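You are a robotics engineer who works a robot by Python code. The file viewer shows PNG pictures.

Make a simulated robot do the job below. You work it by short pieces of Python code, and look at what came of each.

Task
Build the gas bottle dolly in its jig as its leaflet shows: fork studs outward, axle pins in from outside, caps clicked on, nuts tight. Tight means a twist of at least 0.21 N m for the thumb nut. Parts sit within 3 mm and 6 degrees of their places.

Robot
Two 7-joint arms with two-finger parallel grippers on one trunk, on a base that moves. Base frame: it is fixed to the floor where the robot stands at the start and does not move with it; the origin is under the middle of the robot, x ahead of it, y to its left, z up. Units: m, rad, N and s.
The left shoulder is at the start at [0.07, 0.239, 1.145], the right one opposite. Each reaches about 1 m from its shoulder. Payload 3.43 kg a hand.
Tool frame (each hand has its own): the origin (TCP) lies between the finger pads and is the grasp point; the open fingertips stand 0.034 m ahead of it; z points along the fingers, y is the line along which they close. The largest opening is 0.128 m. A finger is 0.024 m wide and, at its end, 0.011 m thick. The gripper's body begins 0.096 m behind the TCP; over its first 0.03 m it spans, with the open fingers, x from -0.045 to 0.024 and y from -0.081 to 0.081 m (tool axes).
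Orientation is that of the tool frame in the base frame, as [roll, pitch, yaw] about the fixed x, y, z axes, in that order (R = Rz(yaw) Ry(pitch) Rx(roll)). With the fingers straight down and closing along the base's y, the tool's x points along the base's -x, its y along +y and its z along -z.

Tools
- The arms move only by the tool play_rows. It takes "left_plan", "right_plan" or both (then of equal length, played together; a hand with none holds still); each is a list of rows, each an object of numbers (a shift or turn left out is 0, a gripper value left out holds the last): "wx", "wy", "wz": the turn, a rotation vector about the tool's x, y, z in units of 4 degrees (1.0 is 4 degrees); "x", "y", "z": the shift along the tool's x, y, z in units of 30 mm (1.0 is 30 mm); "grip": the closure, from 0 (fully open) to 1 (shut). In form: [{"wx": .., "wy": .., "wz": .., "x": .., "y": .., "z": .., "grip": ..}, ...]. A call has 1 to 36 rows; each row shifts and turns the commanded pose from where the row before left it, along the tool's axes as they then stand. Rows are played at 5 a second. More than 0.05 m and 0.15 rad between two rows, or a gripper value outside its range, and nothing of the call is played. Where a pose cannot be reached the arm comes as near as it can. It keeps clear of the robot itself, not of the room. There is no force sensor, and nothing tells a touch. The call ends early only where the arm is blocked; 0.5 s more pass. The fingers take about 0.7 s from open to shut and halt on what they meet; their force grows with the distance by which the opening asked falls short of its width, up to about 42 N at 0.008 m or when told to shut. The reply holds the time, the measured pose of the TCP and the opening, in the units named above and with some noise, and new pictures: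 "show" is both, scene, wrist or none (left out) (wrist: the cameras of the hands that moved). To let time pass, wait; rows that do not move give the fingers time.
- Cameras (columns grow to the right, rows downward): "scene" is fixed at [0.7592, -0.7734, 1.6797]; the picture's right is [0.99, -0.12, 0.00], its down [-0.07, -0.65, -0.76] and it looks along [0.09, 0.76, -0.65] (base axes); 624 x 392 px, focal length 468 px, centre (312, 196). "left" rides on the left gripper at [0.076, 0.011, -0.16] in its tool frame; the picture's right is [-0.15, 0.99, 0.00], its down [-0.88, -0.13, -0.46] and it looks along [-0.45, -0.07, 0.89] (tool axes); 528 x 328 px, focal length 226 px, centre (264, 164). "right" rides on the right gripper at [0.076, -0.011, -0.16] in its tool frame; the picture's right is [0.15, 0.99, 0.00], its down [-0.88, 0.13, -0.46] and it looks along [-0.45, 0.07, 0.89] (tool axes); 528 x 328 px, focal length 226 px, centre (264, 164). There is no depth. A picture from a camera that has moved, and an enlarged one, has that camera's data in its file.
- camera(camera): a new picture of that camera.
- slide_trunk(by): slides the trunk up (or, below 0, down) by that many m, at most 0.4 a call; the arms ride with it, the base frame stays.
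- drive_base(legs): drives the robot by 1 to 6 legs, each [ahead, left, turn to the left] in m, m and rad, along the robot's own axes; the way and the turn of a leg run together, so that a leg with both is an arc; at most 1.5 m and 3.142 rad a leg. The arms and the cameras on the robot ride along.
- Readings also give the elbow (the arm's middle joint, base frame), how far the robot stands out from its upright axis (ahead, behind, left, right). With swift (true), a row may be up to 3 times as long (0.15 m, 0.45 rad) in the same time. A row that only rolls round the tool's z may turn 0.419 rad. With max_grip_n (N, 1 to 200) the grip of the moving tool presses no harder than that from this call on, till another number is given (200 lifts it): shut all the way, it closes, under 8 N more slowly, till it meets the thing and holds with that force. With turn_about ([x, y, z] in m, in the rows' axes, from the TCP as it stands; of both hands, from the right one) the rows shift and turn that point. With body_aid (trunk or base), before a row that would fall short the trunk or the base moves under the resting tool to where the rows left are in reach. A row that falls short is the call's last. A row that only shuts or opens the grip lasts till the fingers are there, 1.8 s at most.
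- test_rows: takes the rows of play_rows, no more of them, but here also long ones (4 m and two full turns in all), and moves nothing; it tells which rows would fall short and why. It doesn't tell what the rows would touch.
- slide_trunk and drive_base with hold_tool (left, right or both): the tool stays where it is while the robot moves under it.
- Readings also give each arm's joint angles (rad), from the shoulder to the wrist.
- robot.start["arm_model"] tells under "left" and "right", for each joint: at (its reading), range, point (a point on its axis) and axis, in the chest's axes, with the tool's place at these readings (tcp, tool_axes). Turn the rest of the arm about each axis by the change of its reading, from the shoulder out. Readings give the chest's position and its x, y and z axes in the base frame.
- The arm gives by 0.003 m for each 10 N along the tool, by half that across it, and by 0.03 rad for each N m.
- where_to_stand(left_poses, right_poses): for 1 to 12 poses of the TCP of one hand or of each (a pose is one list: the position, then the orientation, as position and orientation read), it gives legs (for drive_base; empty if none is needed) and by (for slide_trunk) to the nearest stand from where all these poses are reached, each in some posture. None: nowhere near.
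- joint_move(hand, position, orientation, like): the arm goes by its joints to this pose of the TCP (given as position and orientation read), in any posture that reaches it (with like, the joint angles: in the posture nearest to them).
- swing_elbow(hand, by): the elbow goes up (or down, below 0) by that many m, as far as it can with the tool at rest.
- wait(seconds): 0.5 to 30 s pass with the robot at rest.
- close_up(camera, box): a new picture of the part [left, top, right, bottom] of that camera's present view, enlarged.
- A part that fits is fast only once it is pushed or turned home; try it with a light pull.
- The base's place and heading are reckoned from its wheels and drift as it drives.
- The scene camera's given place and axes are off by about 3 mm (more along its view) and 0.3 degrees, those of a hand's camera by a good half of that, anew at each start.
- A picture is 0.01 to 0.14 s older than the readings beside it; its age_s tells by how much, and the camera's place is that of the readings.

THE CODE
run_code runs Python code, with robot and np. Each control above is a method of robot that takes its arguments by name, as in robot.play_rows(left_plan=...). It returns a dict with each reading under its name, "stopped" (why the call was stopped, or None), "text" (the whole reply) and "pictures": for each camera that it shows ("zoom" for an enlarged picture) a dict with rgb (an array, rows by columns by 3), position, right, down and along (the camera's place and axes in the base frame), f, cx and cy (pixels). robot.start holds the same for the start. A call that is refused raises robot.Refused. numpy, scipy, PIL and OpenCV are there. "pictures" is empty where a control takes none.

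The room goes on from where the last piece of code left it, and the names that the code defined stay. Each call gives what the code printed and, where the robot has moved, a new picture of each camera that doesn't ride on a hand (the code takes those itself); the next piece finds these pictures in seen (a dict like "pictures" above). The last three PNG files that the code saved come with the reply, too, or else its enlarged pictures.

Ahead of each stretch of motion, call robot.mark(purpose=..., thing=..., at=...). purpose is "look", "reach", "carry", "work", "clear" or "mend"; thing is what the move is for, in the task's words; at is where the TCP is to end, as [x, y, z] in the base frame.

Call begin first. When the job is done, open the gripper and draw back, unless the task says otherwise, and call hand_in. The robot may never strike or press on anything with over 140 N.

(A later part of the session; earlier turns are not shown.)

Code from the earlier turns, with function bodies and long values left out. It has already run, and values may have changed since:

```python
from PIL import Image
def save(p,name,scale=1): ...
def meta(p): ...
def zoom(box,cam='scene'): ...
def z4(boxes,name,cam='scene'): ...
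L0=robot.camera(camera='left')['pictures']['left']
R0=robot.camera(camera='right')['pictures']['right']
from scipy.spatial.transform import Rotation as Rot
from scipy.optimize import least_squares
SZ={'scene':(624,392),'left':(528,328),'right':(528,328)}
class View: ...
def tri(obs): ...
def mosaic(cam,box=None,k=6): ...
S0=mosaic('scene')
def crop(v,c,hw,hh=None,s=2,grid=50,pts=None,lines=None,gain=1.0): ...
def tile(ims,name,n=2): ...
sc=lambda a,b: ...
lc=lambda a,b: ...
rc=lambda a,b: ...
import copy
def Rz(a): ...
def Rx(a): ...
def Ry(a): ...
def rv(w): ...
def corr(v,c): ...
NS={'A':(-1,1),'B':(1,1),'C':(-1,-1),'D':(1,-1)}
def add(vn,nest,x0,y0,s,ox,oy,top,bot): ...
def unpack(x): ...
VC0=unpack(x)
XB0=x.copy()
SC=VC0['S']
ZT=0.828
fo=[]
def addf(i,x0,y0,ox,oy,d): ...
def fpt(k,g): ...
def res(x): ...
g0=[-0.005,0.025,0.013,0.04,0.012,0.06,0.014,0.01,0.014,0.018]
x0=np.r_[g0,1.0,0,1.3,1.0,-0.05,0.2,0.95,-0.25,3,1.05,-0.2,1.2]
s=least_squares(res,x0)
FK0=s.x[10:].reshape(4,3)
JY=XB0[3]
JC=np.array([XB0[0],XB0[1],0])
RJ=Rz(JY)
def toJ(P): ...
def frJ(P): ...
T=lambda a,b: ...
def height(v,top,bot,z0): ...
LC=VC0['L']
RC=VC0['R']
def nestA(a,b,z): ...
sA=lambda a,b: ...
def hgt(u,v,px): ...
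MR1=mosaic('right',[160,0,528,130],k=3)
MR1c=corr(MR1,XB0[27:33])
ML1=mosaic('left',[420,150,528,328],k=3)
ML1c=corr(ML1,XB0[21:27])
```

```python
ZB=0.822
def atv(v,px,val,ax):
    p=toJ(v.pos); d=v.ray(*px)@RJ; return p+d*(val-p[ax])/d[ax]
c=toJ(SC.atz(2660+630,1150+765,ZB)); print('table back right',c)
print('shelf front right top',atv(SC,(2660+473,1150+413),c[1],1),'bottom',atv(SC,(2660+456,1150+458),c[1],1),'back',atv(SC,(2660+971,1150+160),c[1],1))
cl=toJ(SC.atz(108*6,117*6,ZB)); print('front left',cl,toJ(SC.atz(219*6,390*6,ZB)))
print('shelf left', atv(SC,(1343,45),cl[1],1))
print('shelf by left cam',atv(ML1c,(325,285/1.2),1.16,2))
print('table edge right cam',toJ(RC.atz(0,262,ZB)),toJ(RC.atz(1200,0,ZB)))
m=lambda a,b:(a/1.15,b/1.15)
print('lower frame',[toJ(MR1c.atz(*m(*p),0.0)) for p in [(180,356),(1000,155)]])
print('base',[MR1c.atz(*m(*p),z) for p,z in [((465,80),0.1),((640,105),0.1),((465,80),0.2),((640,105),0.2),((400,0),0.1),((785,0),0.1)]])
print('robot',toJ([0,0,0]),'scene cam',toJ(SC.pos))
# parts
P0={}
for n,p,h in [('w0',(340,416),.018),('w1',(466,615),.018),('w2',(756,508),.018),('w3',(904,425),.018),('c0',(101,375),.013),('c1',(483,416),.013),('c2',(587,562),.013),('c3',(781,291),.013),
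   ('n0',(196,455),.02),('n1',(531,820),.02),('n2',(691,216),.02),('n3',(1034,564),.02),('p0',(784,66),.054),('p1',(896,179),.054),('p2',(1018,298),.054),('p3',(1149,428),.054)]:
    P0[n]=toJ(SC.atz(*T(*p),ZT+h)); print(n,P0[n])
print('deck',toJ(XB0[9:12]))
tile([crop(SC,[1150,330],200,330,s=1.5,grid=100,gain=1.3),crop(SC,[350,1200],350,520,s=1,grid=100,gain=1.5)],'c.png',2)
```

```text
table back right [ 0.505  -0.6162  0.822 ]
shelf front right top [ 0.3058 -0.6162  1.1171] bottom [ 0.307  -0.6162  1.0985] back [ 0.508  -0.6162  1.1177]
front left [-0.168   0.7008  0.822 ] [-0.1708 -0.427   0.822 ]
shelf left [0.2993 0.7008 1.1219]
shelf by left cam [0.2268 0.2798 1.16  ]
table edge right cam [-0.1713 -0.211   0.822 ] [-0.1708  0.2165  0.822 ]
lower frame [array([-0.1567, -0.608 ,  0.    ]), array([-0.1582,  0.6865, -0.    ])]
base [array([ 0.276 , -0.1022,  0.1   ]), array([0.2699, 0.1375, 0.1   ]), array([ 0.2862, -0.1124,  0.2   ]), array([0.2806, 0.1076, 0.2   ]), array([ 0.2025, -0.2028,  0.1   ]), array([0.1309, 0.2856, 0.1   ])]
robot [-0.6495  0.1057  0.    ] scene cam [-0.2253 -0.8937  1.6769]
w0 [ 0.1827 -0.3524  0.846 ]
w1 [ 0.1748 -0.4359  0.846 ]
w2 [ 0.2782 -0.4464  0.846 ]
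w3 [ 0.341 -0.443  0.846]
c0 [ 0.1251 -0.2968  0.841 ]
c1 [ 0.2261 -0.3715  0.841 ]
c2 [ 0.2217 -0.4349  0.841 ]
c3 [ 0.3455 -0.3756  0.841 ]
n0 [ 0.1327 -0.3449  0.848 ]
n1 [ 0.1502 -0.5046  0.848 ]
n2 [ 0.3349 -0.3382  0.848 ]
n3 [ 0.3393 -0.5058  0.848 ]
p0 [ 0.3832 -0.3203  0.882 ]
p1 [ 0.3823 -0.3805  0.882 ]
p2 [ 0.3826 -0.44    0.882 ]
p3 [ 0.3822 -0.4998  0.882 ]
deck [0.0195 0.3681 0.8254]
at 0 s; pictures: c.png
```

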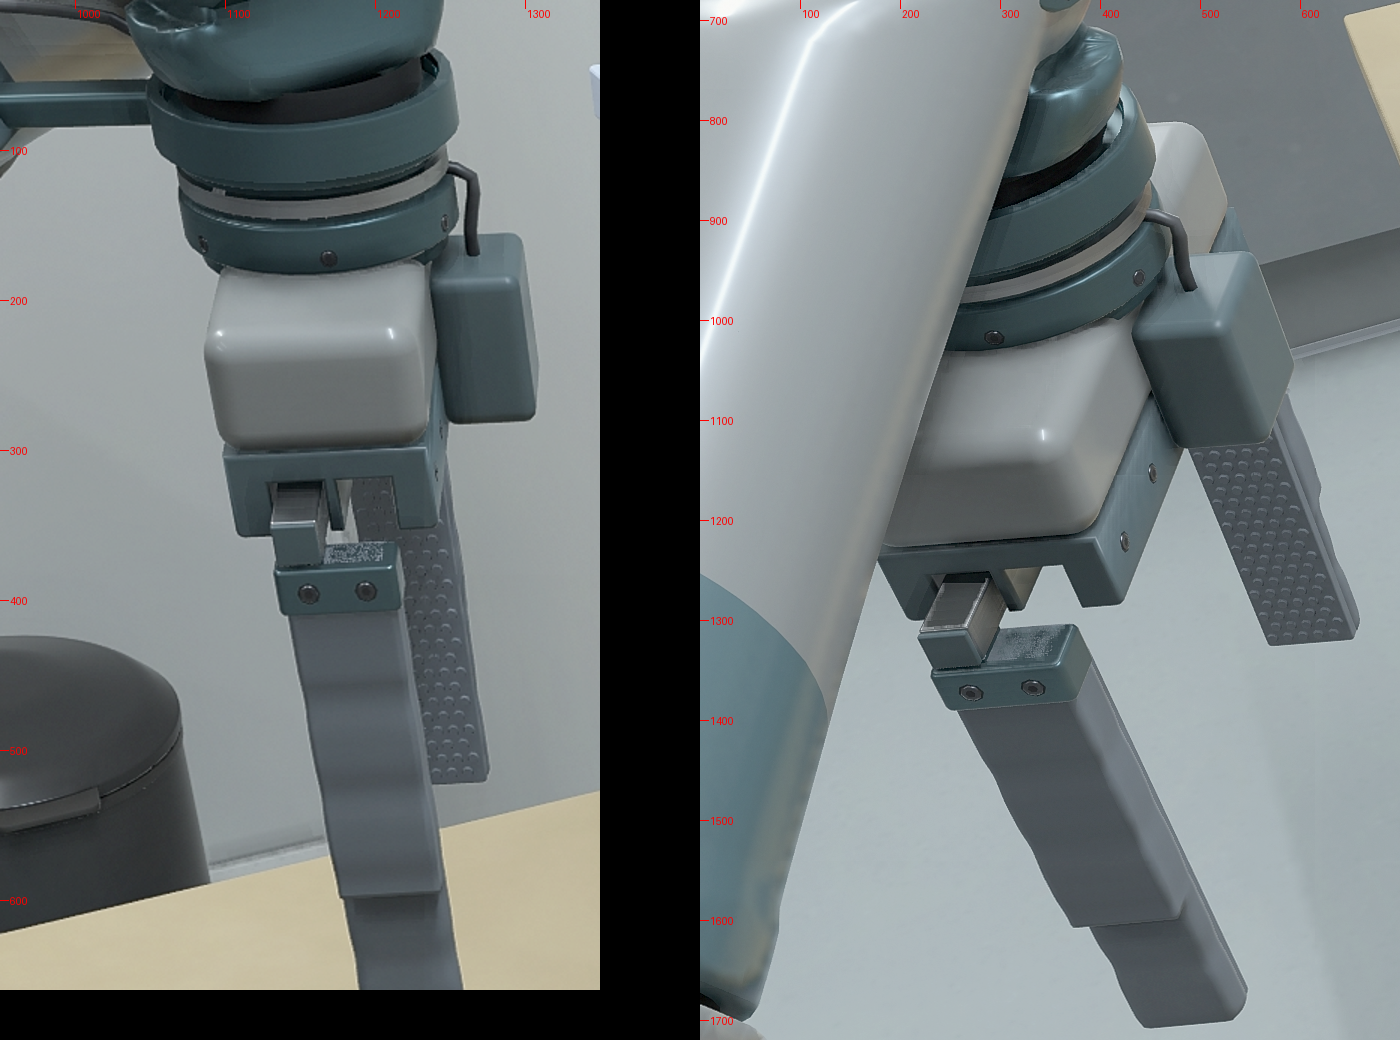

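```python
AM=robot.start['arm_model']
class Arm:
    def __init__(s,m):
        s.q0=np.array(m['at']);s.lo,s.hi=np.array(m['range']).T;s.pt=np.array(m['point']);s.ax=np.array(m['axis']);s.ax/=np.linalg.norm(s.ax,axis=1)[:,None]
        s.tcp=np.array(m['tcp']);U,_,Vt=np.linalg.svd(np.array(m['tool_axes']).T);s.R0=U@Vt
        s.K=[np.array([[0,-a[2],a[1]],[a[2],0,-a[0]],[-a[1],a[0],0]]) for a in s.ax]; s.K2=[k@k for k in s.K]
    def fk(s,q):
        R=np.eye(3);t=np.zeros(3);P=np.zeros((7,3));A=np.zeros((7,3))
        for i in range(7):
            P[i]=R@s.pt[i]+t;A[i]=R@s.ax[i];d=q[i]-s.q0[i]
            Ri=np.eye(3)+np.sin(d)*s.K[i]+(1-np.cos(d))*s.K2[i]
            t=t+R@(s.pt[i]-Ri@s.pt[i]);R=R@Ri
        return R@s.tcp+t,R@s.R0,P,A
    def ik(s,p,R,q,iters=40,null=0.05,qref=None):
        q=np.array(q,float)
        for it in range(iters):
            p1,R1,P,A=s.fk(q); e=np.r_[p-p1,0.3*Rot.from_matrix(R@R1.T).as_rotvec()]
            J=np.vstack([np.cross(A,p1-P).T,0.3*A.T])
            Ji=J.T@np.linalg.inv(J@J.T+1e-4*np.eye(6))
            g=np.maximum(0,s.lo+0.35-q)*3-np.maximum(0,q-s.hi+0.35)*3
            # prefer elbow out, a little under shoulder height
            de=np.cross(A[:3],P[3]-P[:3])[:,2]; g[:3]+=de*(-0.02-P[3][2])*25
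            dq=Ji@e+(np.eye(7)-Ji@J)@g*null*(it<iters-4)
            dq*=min(1,0.3/max(1e-9,np.abs(dq).max()))
            q=np.clip(q+dq,s.lo,s.hi)
        p1,R1,P,A=s.fk(q)
        return q,np.linalg.norm(p-p1),np.linalg.norm(Rot.from_matrix(R@R1.T).as_rotvec())
ARM={h:Arm(AM[h]) for h in ('left','right')}
D=np.radians
def ori(psi,tau):
    c,s_=np.cos(D(psi)),np.sin(D(psi))
    return np.array([[c,s_,0],[s_,-c,0],[0,0,-1.0]])@Ry(D(tau))
def tipJ(P,psi,tau): R=ori(psi,tau); return np.array(P,float)-R[:,2]*0.028,R,psi,tau
def simulate(h,stand,seq,q=None,verbose=True):
    u0,v0,hd,zc=stand; Rc=Rz(D(hd)); pc=np.array([u0,v0,zc]); a=ARM[h]
    q=a.q0.copy() if q is None else q
    p,R,_,_=a.fk(q); p=pc+Rc@p; psi,tau=180+hd,0; worst=0
    for name,(p2,R2,psi2,tau2) in seq:
        n=int(max(np.linalg.norm(p2-p)/0.04,abs(psi2-psi)/8,abs(tau2-tau)/8))+1; em=0
        for k in range(1,n+1):
            f=k/n; q,e,er=a.ik(Rc.T@(p+(p2-p)*f-pc),Rc.T@ori(psi+(psi2-psi)*f,tau+(tau2-tau)*f),q,iters=10 if k<n else 30); em=max(em,e+er*.3)
        p,psi,tau=p2,psi2,tau2; mg=np.minimum(q-a.lo,a.hi-q)
        if verbose: print('%-8s'%name,np.round(q,2),'m%.2f j%d'%(mg.min(),mg.argmin()+1),'err%.3f'%em,'elb',np.round(pc+Rc@a.fk(q)[2][3],2))
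    return q
NP={k:np.array([a*0.083,b*0.095,0.874]) for k,(a,b) in NS.items()}
seqR=[('w0',tipJ(P0['w0'],150,-35)),('wC',tipJ(NP['C'],90,55)),('f2',tipJ([.211,-.51,.86],149,-15)),('fC',tipJ(NP['C'],180,-15)),('p3',tipJ(P0['p3'],180,-45)),('pC',tipJ(NP['C']+[0,-.05,0],90,45)),
('w3',tipJ(P0['w3'],180,-35)),('wB',tipJ(NP['B'],90,55)),('f3',tipJ([.277,-.511,.86],220,-22)),('fB',tipJ(NP['B'],180,-22)),('w1',tipJ(P0['w1'],150,-35)),('wA',tipJ(NP['A'],90,55)),('f0',tipJ([.256,-.32,.86],222,-20)),('fA',tipJ(NP['A'],360,-20)),
('c3',tipJ(P0['c3'],160,-45)),('cB',tipJ(NP['B']+[0,-.03,0],90,45)),('n3',tipJ(P0['n3'],180,-35)),('nB',tipJ([.095,.095,.92],180,0))]
seqL=[('c0',tipJ(P0['c0'],150,-45)),('cC',tipJ(NP['C']+[0,.03,0],270,45)),('p1',tipJ(P0['p1'],155,-45)),('pA',tipJ(NP['A']+[0,.05,0],270,45)),('p0',tipJ(P0['p0'],155,-45)),('pB',tipJ(NP['B']+[0,.05,0],270,45)),('c1',tipJ(P0['c1'],155,-45)),('cD',tipJ(NP['D']+[0,.03,0],270,45)),('nB',tipJ([.095,.095,.92],180,0))]
for st in [(-0.50,-0.2,0,1.144),(-0.50,-0.2,0,1.26)]:
    print(st); simulate('right',st,seqR); simulate('left',st,seqL)
```

```text
(-0.5, -0.2, 0, 1.144)
w0       [ 1.5   0.46 -1.71  1.84 -2.24  1.65 -1.2 ] m0.36 j6 err0.000 elb [-0.04 -0.6   1.11]
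wC       [ 1.39  0.57 -1.75  2.26 -2.11  0.51  0.3 ] m0.25 j4 err0.000 elb [-0.06 -0.65  1.07]
f2       [ 1.58  0.74 -1.67  1.58 -1.82  1.43 -1.73] m0.57 j6 err0.000 elb [-0.1  -0.7   1.15]
fC       [ 1.55 -0.01 -1.6   2.09 -1.83  1.69 -1.05] m0.32 j6 err0.000 elb [-0.01 -0.4   1.14]
p3       [ 1.5   0.68 -1.66  1.36 -2.22  0.87 -2.19] m0.64 j5 err0.000 elb [-0.08 -0.68  1.12]
pC       [ 1.43  0.64 -1.69  2.31 -1.91  0.72  0.18] m0.20 j4 err0.000 elb [-0.08 -0.67  1.09]
w3       [ 1.53  0.61 -1.74  1.4  -2.08  0.99 -2.15] m0.78 j5 err0.000 elb [-0.06 -0.66  1.13]
wB       [ 1.44  0.08 -1.71  1.45 -1.35  0.48 -0.4 ] m0.48 j2 err0.000 elb [-0.01 -0.44  1.08]
f3       [ 1.48  0.77 -1.52  1.3  -1.56  1.16 -3.  ] m0.00 j7 err0.099 elb [-0.11 -0.71  1.12]
fB       [ 1.51 -0.4  -1.58  1.15 -2.    1.55 -1.58] m0.00 j2 err0.048 elb [-0.05 -0.24  1.12]
w1       [ 1.53  0.64 -1.75  1.94 -2.26  1.57 -1.26] m0.43 j6 err0.000 elb [-0.07 -0.67  1.12]
wA       [ 1.44  0.09 -1.78  1.95 -2.29  0.54  0.64] m0.49 j2 err0.000 elb [-0.01 -0.45  1.08]
f0       [ 1.53  0.52 -1.61  1.41 -1.65  1.17 -2.96] m0.04 j7 err0.000 elb [-0.05 -0.62  1.13]
fA       [ 1.35 -0.4  -1.33  1.07 -1.55  1.79 -3.  ] m0.00 j2 err0.558 elb [-0.06 -0.24  1.07]
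c3       [ 1.5   0.39 -1.79  1.4  -2.4   1.25 -1.53] m0.46 j5 err0.493 elb [-0.03 -0.57  1.11]
cB       [ 1.43  0.09 -1.6   1.47 -1.52  0.75 -0.27] m0.49 j2 err0.000 elb [-0.01 -0.45  1.08]
n3       [ 1.53  0.7  -1.73  1.39 -2.04  0.95 -2.26] m0.74 j7 err0.000 elb [-0.09 -0.69  1.13]
nB       [ 1.6  -0.4  -1.46  0.62 -1.63  1.65 -2.  ] m0.00 j2 err0.120 elb [-0.05 -0.24  1.16]
c0       [ 1.48  0.28 -1.8   1.98  0.59 -1.17  1.45] m0.53 j4 err0.000 elb [-0.02  0.13  1.1 ]
cC       [ 1.32  1.16 -1.55  2.33  1.75 -0.78  2.57] m0.18 j4 err0.000 elb [-0.24  0.42  1.1 ]
p1       [ 1.49 -0.15 -1.68  0.75  1.12 -0.78  0.7 ] m0.25 j2 err0.000 elb [-0.02 -0.06  1.11]
pA       [ 1.16  1.53 -1.39  2.03  2.23 -1.07  1.81] m0.48 j4 err0.000 elb [-0.39  0.47  1.13]
p0       [ 1.49  0.01 -1.66  0.95  1.06 -0.8   0.74] m0.41 j2 err0.000 elb [-0.01  0.01  1.11]
pB       [ 1.26  1.16 -1.36  1.53  2.22 -1.26  1.78] m0.64 j5 err0.000 elb [-0.24  0.42  1.09]
c1       [ 1.52  0.05 -1.83  1.51  0.74 -1.01  1.38] m0.45 j2 err0.000 elb [-0.01  0.03  1.12]
cD       [ 1.36  0.92 -1.5   1.8   2.02 -0.94  2.24] m0.71 j4 err0.000 elb [-0.15  0.36  1.09]
nB       [ 1.55  0.86 -1.44  1.79  1.59 -1.69  0.93] m0.32 j6 err0.000 elb [-0.13  0.34  1.14]
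(-0.5, -0.2, 0, 1.26)
w0       [ 1.46  0.39 -1.97  1.73 -2.33  1.42 -1.05] m0.53 j5 err0.000 elb [-0.03 -0.57  1.2 ]
wC       [ 1.27  0.53 -1.94  2.11 -2.4   0.34  0.38] m0.41 j4 err0.000 elb [-0.07 -0.63  1.14]
f2       [ 2.33  0.04 -2.57  1.96 -2.86 -0.16  0.18] m0.00 j3 err0.678 elb [-0.11 -0.44  1.54]
fC       [ 1.58 -0.08 -1.97  2.03 -1.97  1.36 -0.94] m0.32 j2 err0.632 elb [-0.01 -0.38  1.25]
p3       [ 1.53  0.57 -2.09  1.24 -2.31  0.56 -1.84] m0.47 j3 err0.000 elb [-0.06 -0.65  1.23]
pC       [ 1.4   0.57 -2.    2.18 -2.24  0.47  0.31] m0.33 j4 err0.000 elb [-0.07 -0.65  1.18]
w3       [ 1.57  0.48 -2.19  1.28 -2.08  0.64 -1.89] m0.38 j3 err0.000 elb [-0.04 -0.61  1.24]
wB       [ 1.39  0.   -1.98  1.3  -0.84  0.26 -0.91] m0.40 j2 err0.000 elb [-0.02 -0.41  1.17]
f3       [ 1.38  0.73 -1.67  1.21 -1.53  0.93 -3.  ] m0.00 j7 err0.115 elb [-0.1  -0.7   1.19]
fB       [ 1.42 -0.4  -1.83  1.07 -1.99  1.34 -1.53] m0.00 j2 err0.057 elb [-0.06 -0.24  1.2 ]
w1       [ 1.56  0.53 -2.14  1.83 -2.34  1.29 -1.02] m0.43 j3 err0.000 elb [-0.05 -0.63  1.24]
wA       [ 1.3   0.06 -1.95  1.81 -2.56  0.4   0.75] m0.30 j5 err0.000 elb [-0.02 -0.44  1.14]
f0       [ 2.    0.05 -2.57  1.45 -2.86 -0.33 -0.88] m0.00 j3 err0.459 elb [-0.03 -0.44  1.42]
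fA       [ 1.94 -0.4  -2.57  1.07 -2.86 -1.   -2.38] m0.00 j2 err0.348 elb [-0.06 -0.26  1.38]
c3       [ 1.52  0.25 -2.2   1.25 -2.37  0.97 -1.24] m0.36 j3 err0.271 elb [-0.01 -0.52  1.22]
cB       [ 1.45  0.02 -1.97  1.35 -1.23  0.4  -0.49] m0.42 j2 err0.000 elb [-0.01 -0.42  1.2 ]
n3       [ 1.58  0.57 -2.21  1.27 -2.03  0.57 -2.  ] m0.36 j3 err0.000 elb [-0.06 -0.65  1.25]
nB       [ 1.46 -0.4  -1.68  0.6  -1.57  1.46 -2.01] m0.00 j2 err0.130 elb [-0.06 -0.24  1.22]
c0       [ 1.45  0.18 -2.1   1.84  0.37 -1.    1.72] m0.47 j3 err0.000 elb [-0.01  0.09  1.19]
cC       [ 1.39  1.07 -2.    2.2   1.66 -0.46  2.43] m0.31 j4 err0.000 elb [-0.21  0.4   1.21]
p1       [ 1.39 -0.27 -2.01  0.51  1.35 -0.52  0.67] m0.14 j2 err0.000 elb [-0.04 -0.1   1.17]
pA       [ 1.31  1.43 -1.87  1.92  2.26 -0.84  1.56] m0.60 j4 err0.000 elb [-0.35  0.46  1.23]
p0       [ 1.45 -0.09 -2.07  0.79  1.21 -0.5   0.88] m0.31 j2 err0.000 elb [-0.02 -0.03  1.2 ]
pB       [ 1.36  1.09 -1.83  1.41  2.44 -1.02  1.47] m0.43 j5 err0.000 elb [-0.21  0.4   1.21]
c1       [ 1.52 -0.09 -2.21  1.36  0.63 -0.76  1.73] m0.31 j2 err0.000 elb [-0.01 -0.03  1.22]
cD       [ 1.41  0.85 -1.89  1.69  2.21 -0.66  1.94] m0.65 j5 err0.000 elb [-0.13  0.34  1.2 ]
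nB       [ 1.6   0.84 -1.83  1.78  1.54 -1.34  0.93] m0.67 j6 err0.000 elb [-0.13  0.34  1.26]
at 0 s; pictures: none, as the robot has not moved
```

```python
tgt=frJ([-0.485,-0.25,0]); st=robot.start['robot x, y, heading']
d=Rz(-st[2])[:2,:2]@(tgt[:2]-np.array(st[:2])); th=JY-st[2]
Vm=np.array([[np.sin(th),-(1-np.cos(th))],[1-np.cos(th),np.sin(th)]])/th
leg=np.linalg.solve(Vm,d); print(tgt,leg,th)
robot.mark(purpose='reach',thing='wheel',at=[float(v) for v in tgt+RJ@[0.474,-0.215,0]+[0,0,1.157]])
r=robot.drive_base(legs=[[float(leg[0]),float(leg[1]),float(th)]]); print(r['text']); LAST=r
print(toJ([*r['robot x, y, heading'][:2],0]))
```

```text
[ 0.2837 -0.2704  0.    ] [ 0.2273 -0.3201] 0.3773646642046265
clock: 2.9
left_position: [0.7837, 0.1858, 1.1642]
left_orientation: [3.141, -0.004, -2.768]
left_opening: 0.1279
left_joint angles: [1.848, 0.618, -1.306, 1.457, 1.766, -2.012, 0.916]
left_elbow: [0.5037, 0.3138, 1.2541]
right_position: [0.8021, -0.2984, 1.1587]
right_orientation: [3.141, -0.003, -2.768]
right_opening: 0.1282
right_joint angles: [1.817, 0.737, -1.143, 2.002, -1.121, 2.009, -1.735]
right_elbow: [0.8312, -0.5996, 1.2428]
trunk travel left (down, up): [-0.625, 0.315]
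robot x, y, heading: [0.2807, -0.2695, 0.376]
stands out: [0.694, 0.299, 0.544, 0.586]
chest position: [0.286, -0.2694, 1.1454]
chest axes: [[0.9312, 0.3646, -0.0048], [-0.3646, 0.9312, 0.0003], [0.0046, 0.0014, 1.0]]
[-0.4875 -0.2481  0.    ]
at 3 s; pictures: scene
```

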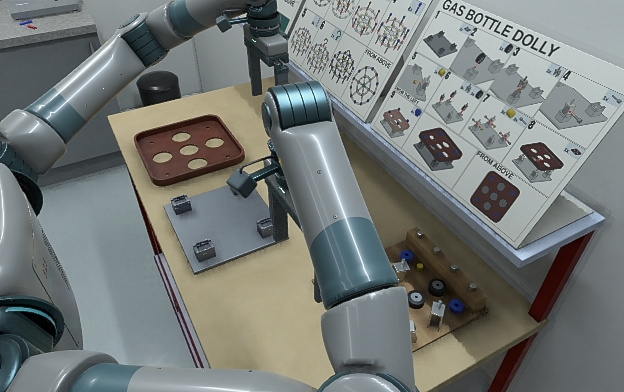

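```python
def tcp_of(r,h): return np.array(r[h+'_position']),Rot.from_euler('xyz',r[h+'_orientation']).as_matrix()
for h in ('left','right'):
    for rr,pic in [(robot.start,L0 if h=='left' else R0),(LAST,robot.camera(camera=h)['pictures'][h])]:
        p,R=tcp_of(rr,h); v=View(pic); print(h,R.T@(v.pos-p),Rot.from_matrix(R.T@v.R).as_rotvec())
r=robot.camera(camera='left'); print(r.keys(),r['text'])
L1=r['pictures']['left']; R1=robot.camera(camera='right')['pictures']['right']
Image.fromarray(np.vstack([L1['rgb'],R1['rgb']])).resize((1056,1312),Image.LANCZOS).save('a.png')
z4([[200,0,304,65],[215,145,319,210]],'b.png')
print(robot.test_rows(right_plan=[{'z':1}])['text'])
```

```text
left [ 0.0749  0.0118 -0.1602] [-0.3504 -0.4065  1.6836]
left [ 0.0753  0.0112 -0.1609] [-0.3496 -0.4054  1.681 ]
right [ 0.0759 -0.0114 -0.162 ] [-0.3888 -0.3359  1.3951]
right [ 0.074  -0.0117 -0.1576] [-0.3901 -0.3361  1.3953]
dict_keys(['stopped', 'text', 'taken', 'pictures']) taken
every row is in reach
at 3 s; pictures: scene, a.png, b.png
```

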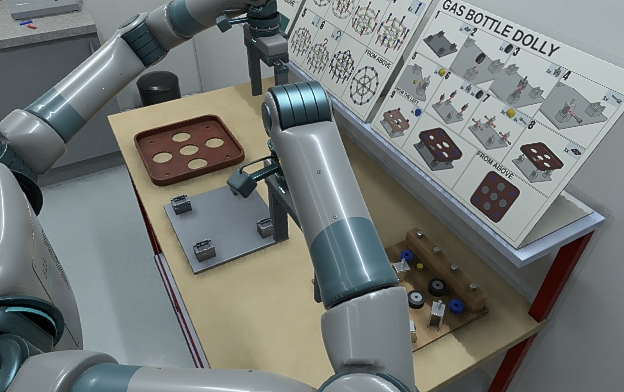

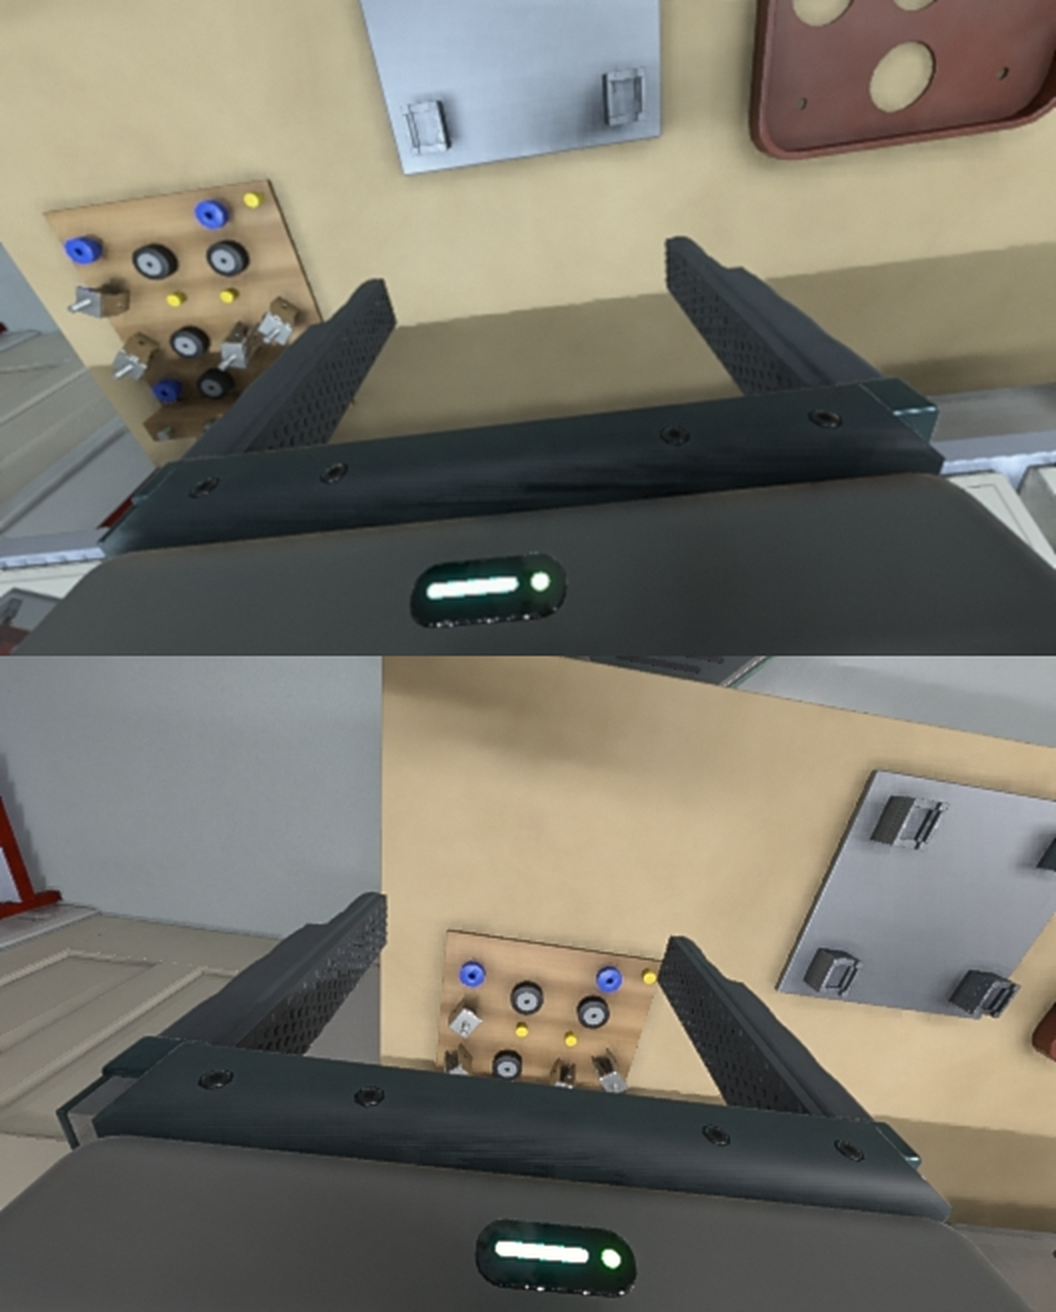

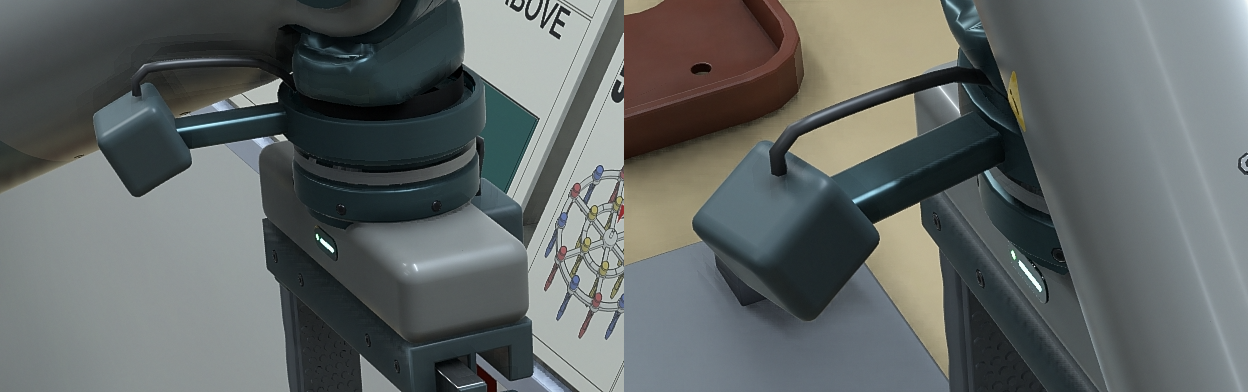

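```python
print(meta(L1),meta(R1))
from scipy.ndimage import map_coordinates,gaussian_filter
CAL={'scene':XB0[15:21].copy(),'left':XB0[21:27].copy(),'right':XB0[27:33].copy()}
def inJ(v):
    o=copy.copy(v); o.pos=toJ(v.pos); o.R=RJ.T@v.R; return o
def cal(v,c=None): return corr(v,CAL[v.cam] if c is None else c)
def rawview(cam): return inJ(View(robot.camera(camera=cam)['pictures'][cam],cam))
def snap(cam,pts,pad=8,k=6):
    b=rawview(cam); q=cal(b).proj(np.atleast_2d(np.array(pts,float)))
    W,H=SZ[cam]; lo=q.min(0)-pad; hi=q.max(0)+pad; c=(lo+hi)/2
    t=np.array([W/k-1,H/k-1]); n=np.ceil((hi-lo)/t); hs=np.floor(n*t-0.01)/2
    hs=np.minimum(hs,[W/2,H/2]); c=np.clip(c,hs,np.array([W,H])-hs); a=np.round(c-hs)
    return inJ(mosaic(cam,[a[0],a[1],a[0]+int(2*hs[0]),a[1]+int(2*hs[1])],k))
def fimg(v):
    if not hasattr(v,'_f'): v._f=gaussian_filter(np.sqrt(v.rgb.astype(np.float32)/255+0.01),(0.8,0.8,0))
    return v._f
def profiles(v,P,T,rng,step=0.5,Vc=None):
    Vc=Vc or cal(v); q=Vc.proj(P); t=Vc.proj(P+T*1e-4)-q; t/=np.linalg.norm(t,axis=1)[:,None]+1e-12; n=np.c_[-t[:,1],t[:,0]]
    ss=np.arange(-rng-step,rng+step*1.01,step); f=fimg(v)
    X=q[:,None,None,:]+ss[None,:,None,None]*n[:,None,None,:]+np.array([-2,-1,0,1,2.])[None,None,:,None]*t[:,None,None,:]
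    I=np.stack([map_coordinates(f[...,c],[X[...,1]-.5,X[...,0]-.5],order=1,mode='nearest').mean(2) for c in range(3)],-1)
    G=np.linalg.norm(I[:,2:]-I[:,:-2],axis=-1)/(2*step)
    ins=(q[:,0]>3)&(q[:,1]>3)&(q[:,0]<f.shape[1]-3)&(q[:,1]<f.shape[0]-3)
    return q,n,ss[1:-1],G,ins
def match(v,P,T,rng,Vc=None,thr=0.006):
    q,n,ss,G,ins=profiles(v,P,T,rng,Vc=Vc)
    Gw=G*np.exp(-0.5*(ss/(rng*0.8))**2); pk=np.zeros_like(G,bool); pk[:,1:-1]=(G[:,1:-1]>=G[:,2:])&(G[:,1:-1]>G[:,:-2])
    i=np.clip((Gw*pk).argmax(1),1,len(ss)-2); k=np.arange(len(P)); a,b,c=G[k,i-1],G[k,i],G[k,i+1]
    d=ss[i]+0.5*np.clip(0.5*(a-c)/np.minimum(a-2*b+c,-1e-9),-1,1)
    ok=ins&pk[k,i]&(b>thr)
    return q+d[:,None]*n,n,ok
def coarse(v,P,T,rng,Vc=None):
    q,n,ss,G,ins=profiles(v,P,T,rng*1.5,step=1.0,Vc=Vc); G=np.minimum(G[ins],0.04); n=n[ins]
    g=np.arange(-rng,rng+1); dx,dy=np.meshgrid(g,g); d=np.c_[dx.ravel(),dy.ravel()]
    idx=np.clip(np.round(d@n.T-ss[0]).astype(int),0,len(ss)-1); sc=G[np.arange(len(n))[None,:],idx].sum(1)
    return d[sc.argmax()].astype(float)
def seg(a,b,n=6,m=0.12):
    a=np.array(a,float);b=np.array(b,float);f=np.linspace(m,1-m,n)[:,None]; return a+(b-a)*f,np.tile((b-a)/np.linalg.norm(b-a),(n,1))
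def cat(L): return np.vstack([l[0] for l in L]),np.vstack([l[1] for l in L])
def circ(c,ax,r,n=36):
    ax=np.array(ax,float);e1=np.cross(ax,[0.3,0.5,0.81]);e1/=np.linalg.norm(e1);e2=np.cross(ax,e1);t=np.linspace(0,2*np.pi,n,endpoint=False)[:,None]
    return np.array(c)+r*(np.cos(t)*e1+np.sin(t)*e2),-np.sin(t)*e1+np.cos(t)*e2
def box(lo,hi,R=np.eye(3),p=np.zeros(3)): lo=np.array(lo,float);hi=np.array(hi,float); return ('b',np.array(p)+R@(lo+hi)/2,R,np.abs(hi-lo)/2)
def cyl(c,ax,r,h):
    ax=np.array(ax,float);e1=np.cross(ax,[0.3,0.5,0.81]);e1/=np.linalg.norm(e1); return ('c',np.array(c,float),np.c_[e1,np.cross(ax,e1),ax],np.array([r,r,h/2]))
def occluded(cam,P,solids,eps=0.00015):
    oc=np.zeros(len(P),bool)
    for t,c,R,h in solids:
        h=h-eps; o=(P-c)@R; d=(cam-P)@R; d=np.where(np.abs(d)<1e-12,1e-12,d)
        t1=(-h-o)/d;t2=(h-o)/d; tn=np.minimum(t1,t2);tf=np.maximum(t1,t2)
        if t=='b': a=tn.max(1);b=tf.min(1)
        else:
            A=(d[:,:2]**2).sum(1);B=(o[:,:2]*d[:,:2]).sum(1);Cc=(o[:,:2]**2).sum(1)-h[0]**2;di=B*B-A*Cc;sq=np.sqrt(np.maximum(di,0))
            a=np.maximum((-B-sq)/A,tn[:,2]);b=np.where(di>0,np.minimum((-B+sq)/A,tf[:,2]),-1)
        oc|=(a<b)&(b>0)&(a<1)
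    return oc
# nest model (origin: centre, level of the post tops)
NG=dict(lu=.0216,lv=.0166,pu=.0144,pv=.0096,rv=.0133,led=-.0055,fl=-.0112,h=-.0335)
def nest_model(g=None):
    g=g or NG; lu,lv,pu,pv,rv_,led,fl,h=[g[k] for k in ('lu','lv','pu','pv','rv','led','fl','h')]; E=[];S=[box([-lu,-lv,h],[lu,lv,fl])]
    for a in (-1,1):
        S+=[box([a*pu,-lv,fl],[a*lu,lv,led]),box([-lu,a*pv,fl],[lu,a*lv,led]),box([-lu,a*rv_,fl],[lu,a*lv,0])]
        E+=[seg([-lu,a*lv,0],[lu,a*lv,0],12,.05),seg([-pu,a*rv_,0],[pu,a*rv_,0],8),seg([-pu,a*pv,led],[pu,a*pv,led],8),seg([a*pu,-pv,led],[a*pu,pv,led],6),seg([a*lu,-pv,led],[a*lu,pv,led],5),
            seg([-lu,a*lv,h],[lu,a*lv,h],8),seg([a*lu,-lv,h],[a*lu,lv,h],8)]
        for b in (-1,1):
            S.append(box([a*pu,b*pv,led],[a*lu,b*lv,0]))
            E+=[seg([a*lu,b*pv,0],[a*lu,b*lv,0],3,.25),seg([a*pu,b*pv,0],[a*lu,b*pv,0],3,.25),seg([a*lu,b*lv,h],[a*lu,b*lv,0],6)]
    return cat(E),S
def place(M,R,p):
    (P,T),S=M; return (P@R.T+p,T@R.T),[(t,R@c+p,R@Rs,h) for t,c,Rs,h in S]
def merge(Ms): return cat([m[0] for m in Ms]),sum([m[1] for m in Ms],[])
JIG=np.array([0,0,XB0[2],0.0]); SU,SV=0.083,0.095
def nestpos(n,j=None):
    j=JIG if j is None else j; return j[:3]+Rz(j[3])@[NS[n][0]*SU,NS[n][1]*SV,0]
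nb=lambda n:[nestpos(n)+[a*.025,b*.02,c] for a in(-1,1) for b in(-1,1) for c in(0,-.034)]
NV=[]  # (view, nest, epoch)
for cam,ns in [('left','BD'),('right','BCD')]:
    for n in ns: NV.append((snap(cam,nb(n),4),n,1))
TL1=snap('left',[P0[k] for k in P0 if k[0]!='p'],12); TR1=snap('right',[P0[k] for k in ('n0','n1','c0','w2')],14)
ims=[]
for v,n,e in NV:
    (P,T),S=place(nest_model(),np.eye(3),nestpos(n)); ok=~occluded(cal(v).pos,P,S)
    ims.append(crop(cal(v),nestpos(n)-[0,0,.015],130,s=1.6,grid=0,pts=P[ok]))
tile(ims,'a.png',3); tile([crop(TL1,np.array(TL1.rgb.shape[1::-1])/2,TL1.rgb.shape[1]//2,TL1.rgb.shape[0]//2,s=1,pts=[cal(TL1).proj(p) for p in P0.values()],grid=100)],'b.png',1)
tile([crop(TR1,np.array(TR1.rgb.shape[1::-1])/2,TR1.rgb.shape[1]//2,TR1.rgb.shape[0]//2,s=1,pts=[cal(TR1).proj(p) for p in P0.values()],grid=100)],'c.png',1)
```

```text
{'position': array([0.7101, 0.1689, 1.3254]), 'right': array([-0.2258,  0.9742, -0.0004]), 'down': array([0.869 , 0.2016, 0.4519]), 'along': array([ 0.4403,  0.1017, -0.892 ]), 'f': 225.5, 'cx': 264.0, 'cy': 164.0, 'age_s': 0.041} {'position': array([ 0.7379, -0.3362,  1.3165]), 'right': array([-0.4973,  0.8676,  0.0014]), 'down': array([0.7736, 0.4429, 0.4532]), 'along': array([ 0.3925,  0.2265, -0.8915]), 'f': 225.5, 'cx': 264.0, 'cy': 164.0, 'age_s': 0.023}
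at 3 s; pictures: a.png, b.png, c.png
```

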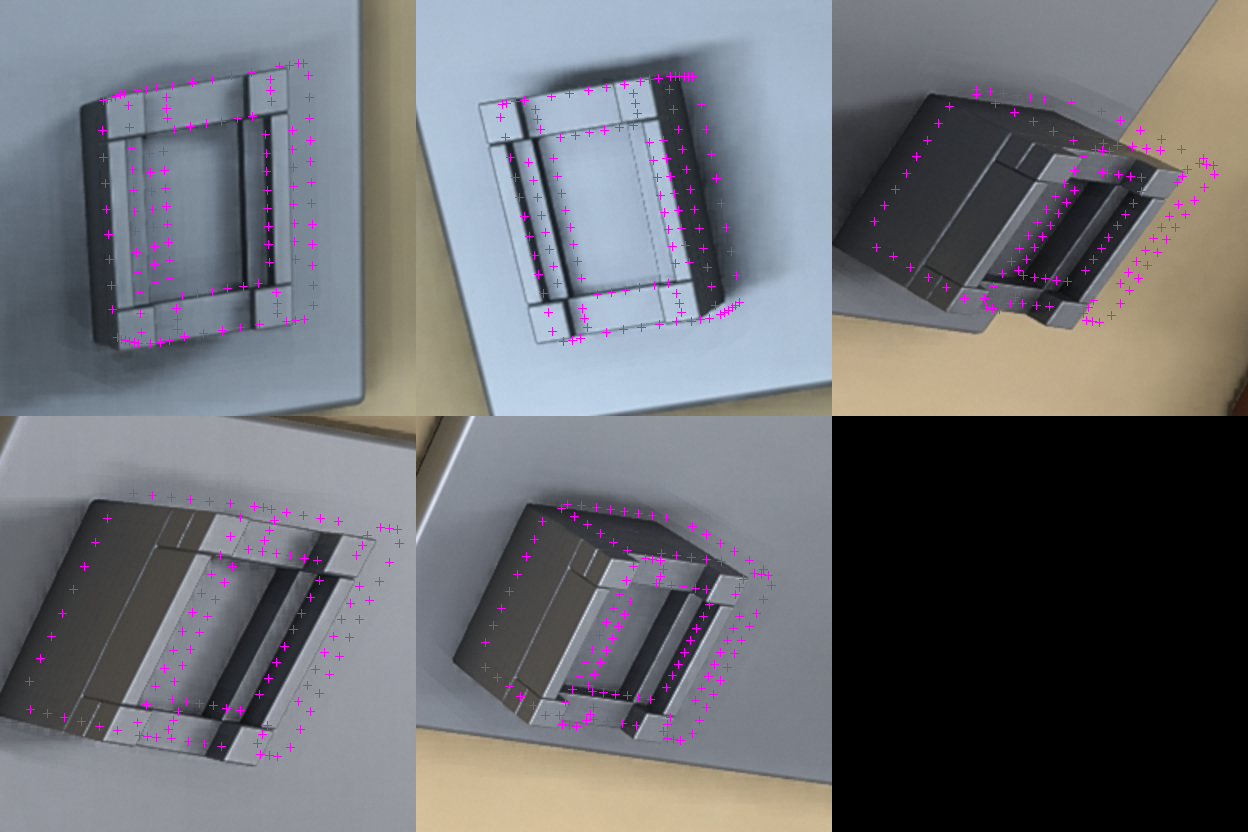

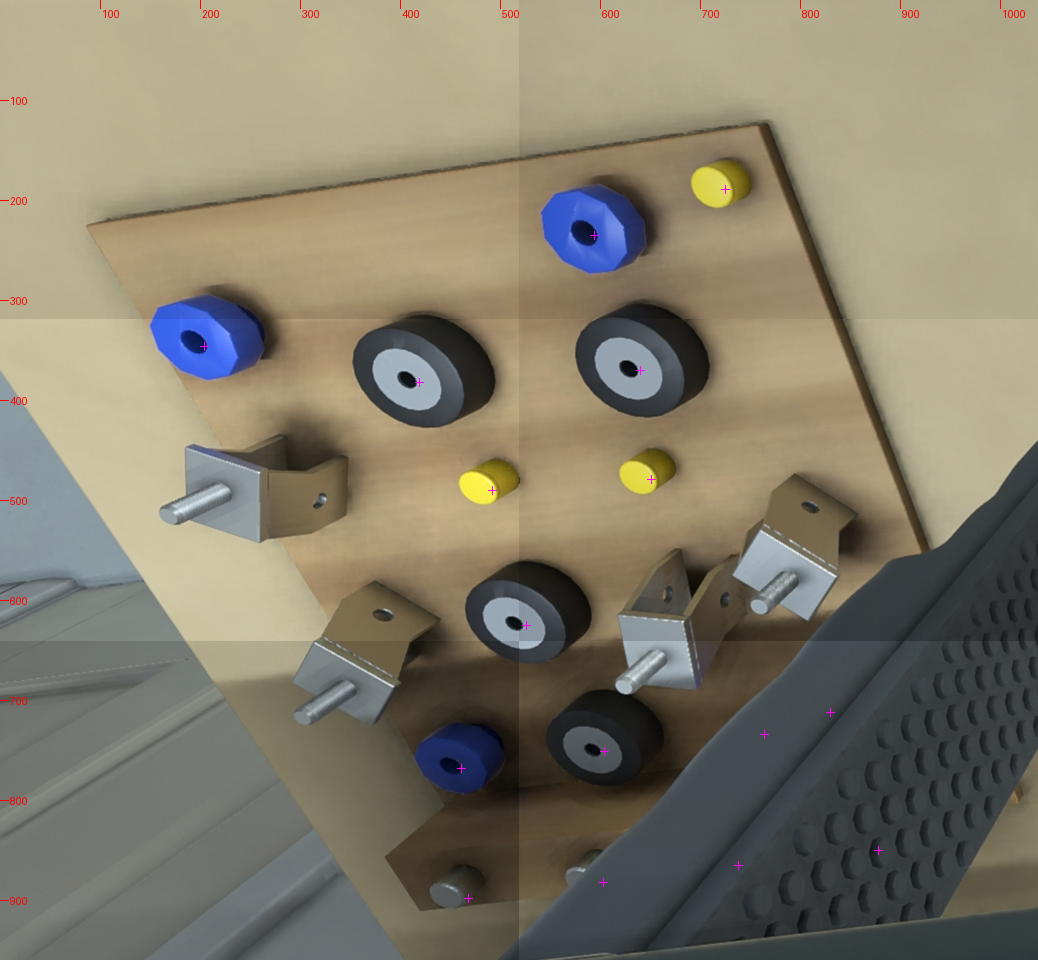

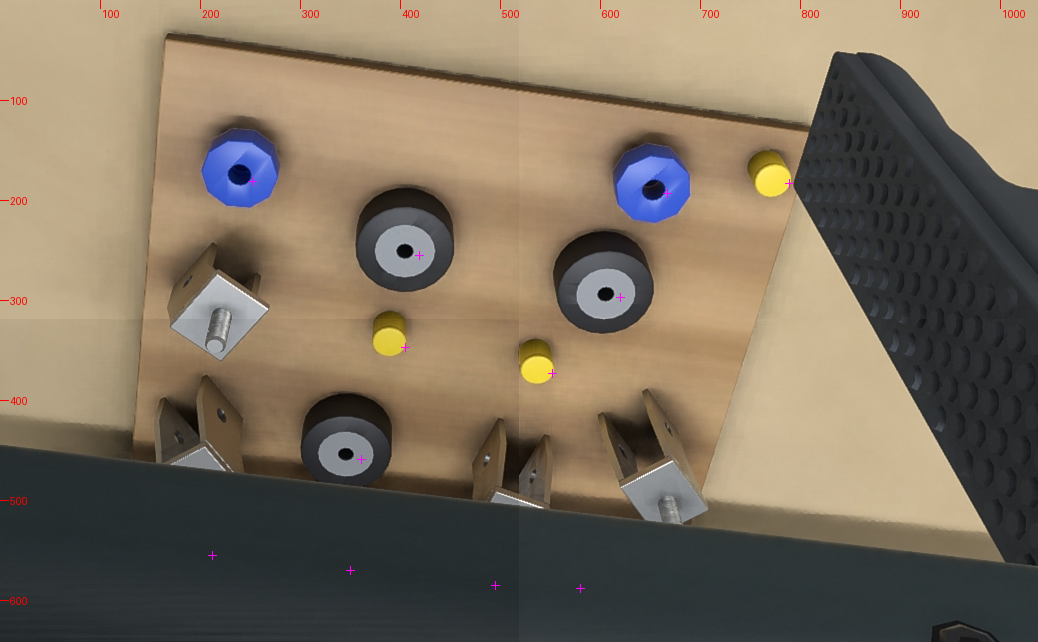

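```python
RD=[]
for i in range(3):
    r=robot.wait(seconds=0.5)
    for h in ('left','right'):
        v=View(robot.camera(camera=h)['pictures'][h]); p,R=tcp_of(r,h)
        print(r['clock'],h,p,r[h+'_orientation'],v.pos,Rot.from_matrix(v.R).as_rotvec(),r[h+'_joint angles'])
    print(r['robot x, y, heading'],r['chest position']); LAST=r
print(repr(r['left_position']), repr(v.pos[0]))
```

```text
3.4 left [0.7835 0.1856 1.1653] [3.141, -0.002, -2.768] [0.7096 0.1692 1.3255] [1.7436 2.1919 0.5256] [1.85, 0.618, -1.306, 1.459, 1.766, -2.012, 0.916]
3.4 right [ 0.8022 -0.2986  1.1581] [3.141, -0.001, -2.768] [ 0.7373 -0.3376  1.318 ] [1.4254 2.462  0.591 ] [1.819, 0.737, -1.143, 2.004, -1.121, 2.009, -1.733]
[0.2807, -0.2695, 0.376] [0.2855, -0.2694, 1.1454]
3.9 left [0.7834 0.1856 1.1653] [3.141, -0.002, -2.768] [0.7095 0.1692 1.3255] [1.7437 2.192  0.5256] [1.848, 0.618, -1.306, 1.459, 1.766, -2.012, 0.916]
3.9 right [ 0.8021 -0.2986  1.1581] [3.141, -0.001, -2.768] [ 0.7372 -0.3376  1.318 ] [1.4256 2.462  0.5908] [1.819, 0.737, -1.143, 2.004, -1.121, 2.009, -1.733]
[0.2807, -0.2695, 0.376] [0.2854, -0.2697, 1.1456]
4.4 left [0.7833 0.1856 1.1653] [3.141, -0.002, -2.768] [0.7095 0.1692 1.3255] [1.7437 2.1919 0.5255] [1.848, 0.618, -1.306, 1.459, 1.766, -2.012, 0.916]
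4.4 right [ 0.8021 -0.2985  1.1581] [3.141, -0.001, -2.768] [ 0.7372 -0.3376  1.318 ] [1.4256 2.462  0.5908] [1.819, 0.737, -1.143, 2.004, -1.121, 2.009, -1.733]
[0.2807, -0.2695, 0.376] [0.2853, -0.2697, 1.1456]
[0.7833, 0.1856, 1.1653] np.float64(0.7372)
at 4 s; pictures: scene
```

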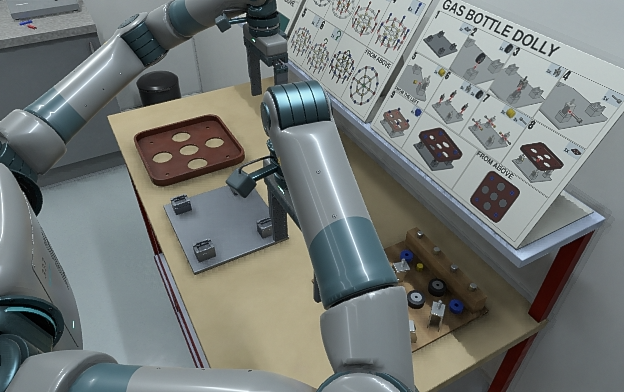

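```python
MOUNT={}
for h in ('left','right'):
    v=View(robot.camera(camera=h)['pictures'][h]); p,R=tcp_of(LAST,h); MOUNT[h]=(R.T@(v.pos-p),R.T@v.R); print(h,MOUNT[h])
NV=[]
for cam,ns in [('left','BD'),('right','BCD')]:
    for n in ns: NV.append((snap(cam,nb(n),4),n))
S0J=inJ(S0)
for n in 'ABCD': NV.append((S0J,n))
TL1=snap('left',[P0[k] for k in P0 if k[0]!='p'],12); TR1=snap('right',[P0[k] for k in ('n0','n1','c0','w2')],14)
def shifted(Vc,d):
    o=copy.copy(Vc); o.cx=Vc.cx+d[0]; o.cy=Vc.cy+d[1]; return o
def fit_view(v,M,rng=20,extra=(),dof=6):
    """free camera fit of a fixed model: returns matches"""
    (P,T),S=M; Vc=cal(v); ok=~occluded(Vc.pos,P,list(S)+list(extra)); P,T=P[ok],T[ok]
    d=coarse(v,P,T,rng) if rng else np.zeros(2); x=np.r_[d,0,0]; c0=Vc.proj(P).mean(0)
    def mk(x):
        o=copy.copy(Vc); o.f=Vc.f*(1+x[2]); o.cx=c0[0]+(Vc.cx-c0[0])*(1+x[2])+x[0]; o.cy=c0[1]+(Vc.cy-c0[1])*(1+x[2])+x[1]; return o
    for r_ in (4,3,2.5):
        q,n,ok=match(v,P,T,r_,mk(x))
        x=least_squares(lambda x:np.r_[(((mk(x).proj(P)-q)*n).sum(1))[ok],x[2]*100,x[3]],x,loss='soft_l1',f_scale=0.5).x
    return P[ok],q[ok],n[ok],x,mk(x)
ims=[];NOBS=[]
for v,n in NV:
    P,q,nn,x,Vf=fit_view(v,place(nest_model(),np.eye(3),nestpos(n)),25)
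    e=((Vf.proj(P)-q)*nn).sum(1); print(v.cam,n,x,len(P),np.median(np.abs(e)))
    NOBS.append((v,n,P-nestpos(n),q,nn))
    ims.append(crop(Vf,nestpos(n)-[0,0,.015],100,s=2.1,grid=0,pts=q))
tile(ims,'a.png',3)
```

```text
left (array([ 0.075 ,  0.0118, -0.16  ]), array([[-0.1464, -0.8807, -0.4506],
       [ 0.9892, -0.13  , -0.0673],
       [ 0.0007, -0.4556,  0.8902]]))
right (array([ 0.0749, -0.0126, -0.1598]), array([[ 0.1466, -0.8806, -0.4506],
       [ 0.9892,  0.1315,  0.065 ],
       [ 0.002 , -0.4553,  0.8903]]))
left B [-13.8275   7.8624  -0.0011   0.    ] 123 0.45074407058409144
left D [-9.792   3.2892  0.001   0.    ] 123 0.48602915817101583
right B [-24.3709  -2.1673  -0.0015   0.    ] 98 0.3588402401214288
right C [-25.1963   3.6392   0.0002   0.    ] 113 0.4471247945293575
right D [-22.6081   0.17    -0.0018   0.    ] 126 0.3186283231906876
scene A [0.7709 0.5861 0.0092 0.    ] 123 0.19124842292081423
scene B [-0.3918  1.2137  0.0069  0.    ] 123 0.21107232673249252
scene C [ 0.2285 -0.6769  0.0051  0.    ] 126 0.14990430051895076
scene D [-1.0803  0.0861  0.0048  0.    ] 126 0.11223923718292786
at 4 s; pictures: a.png
```

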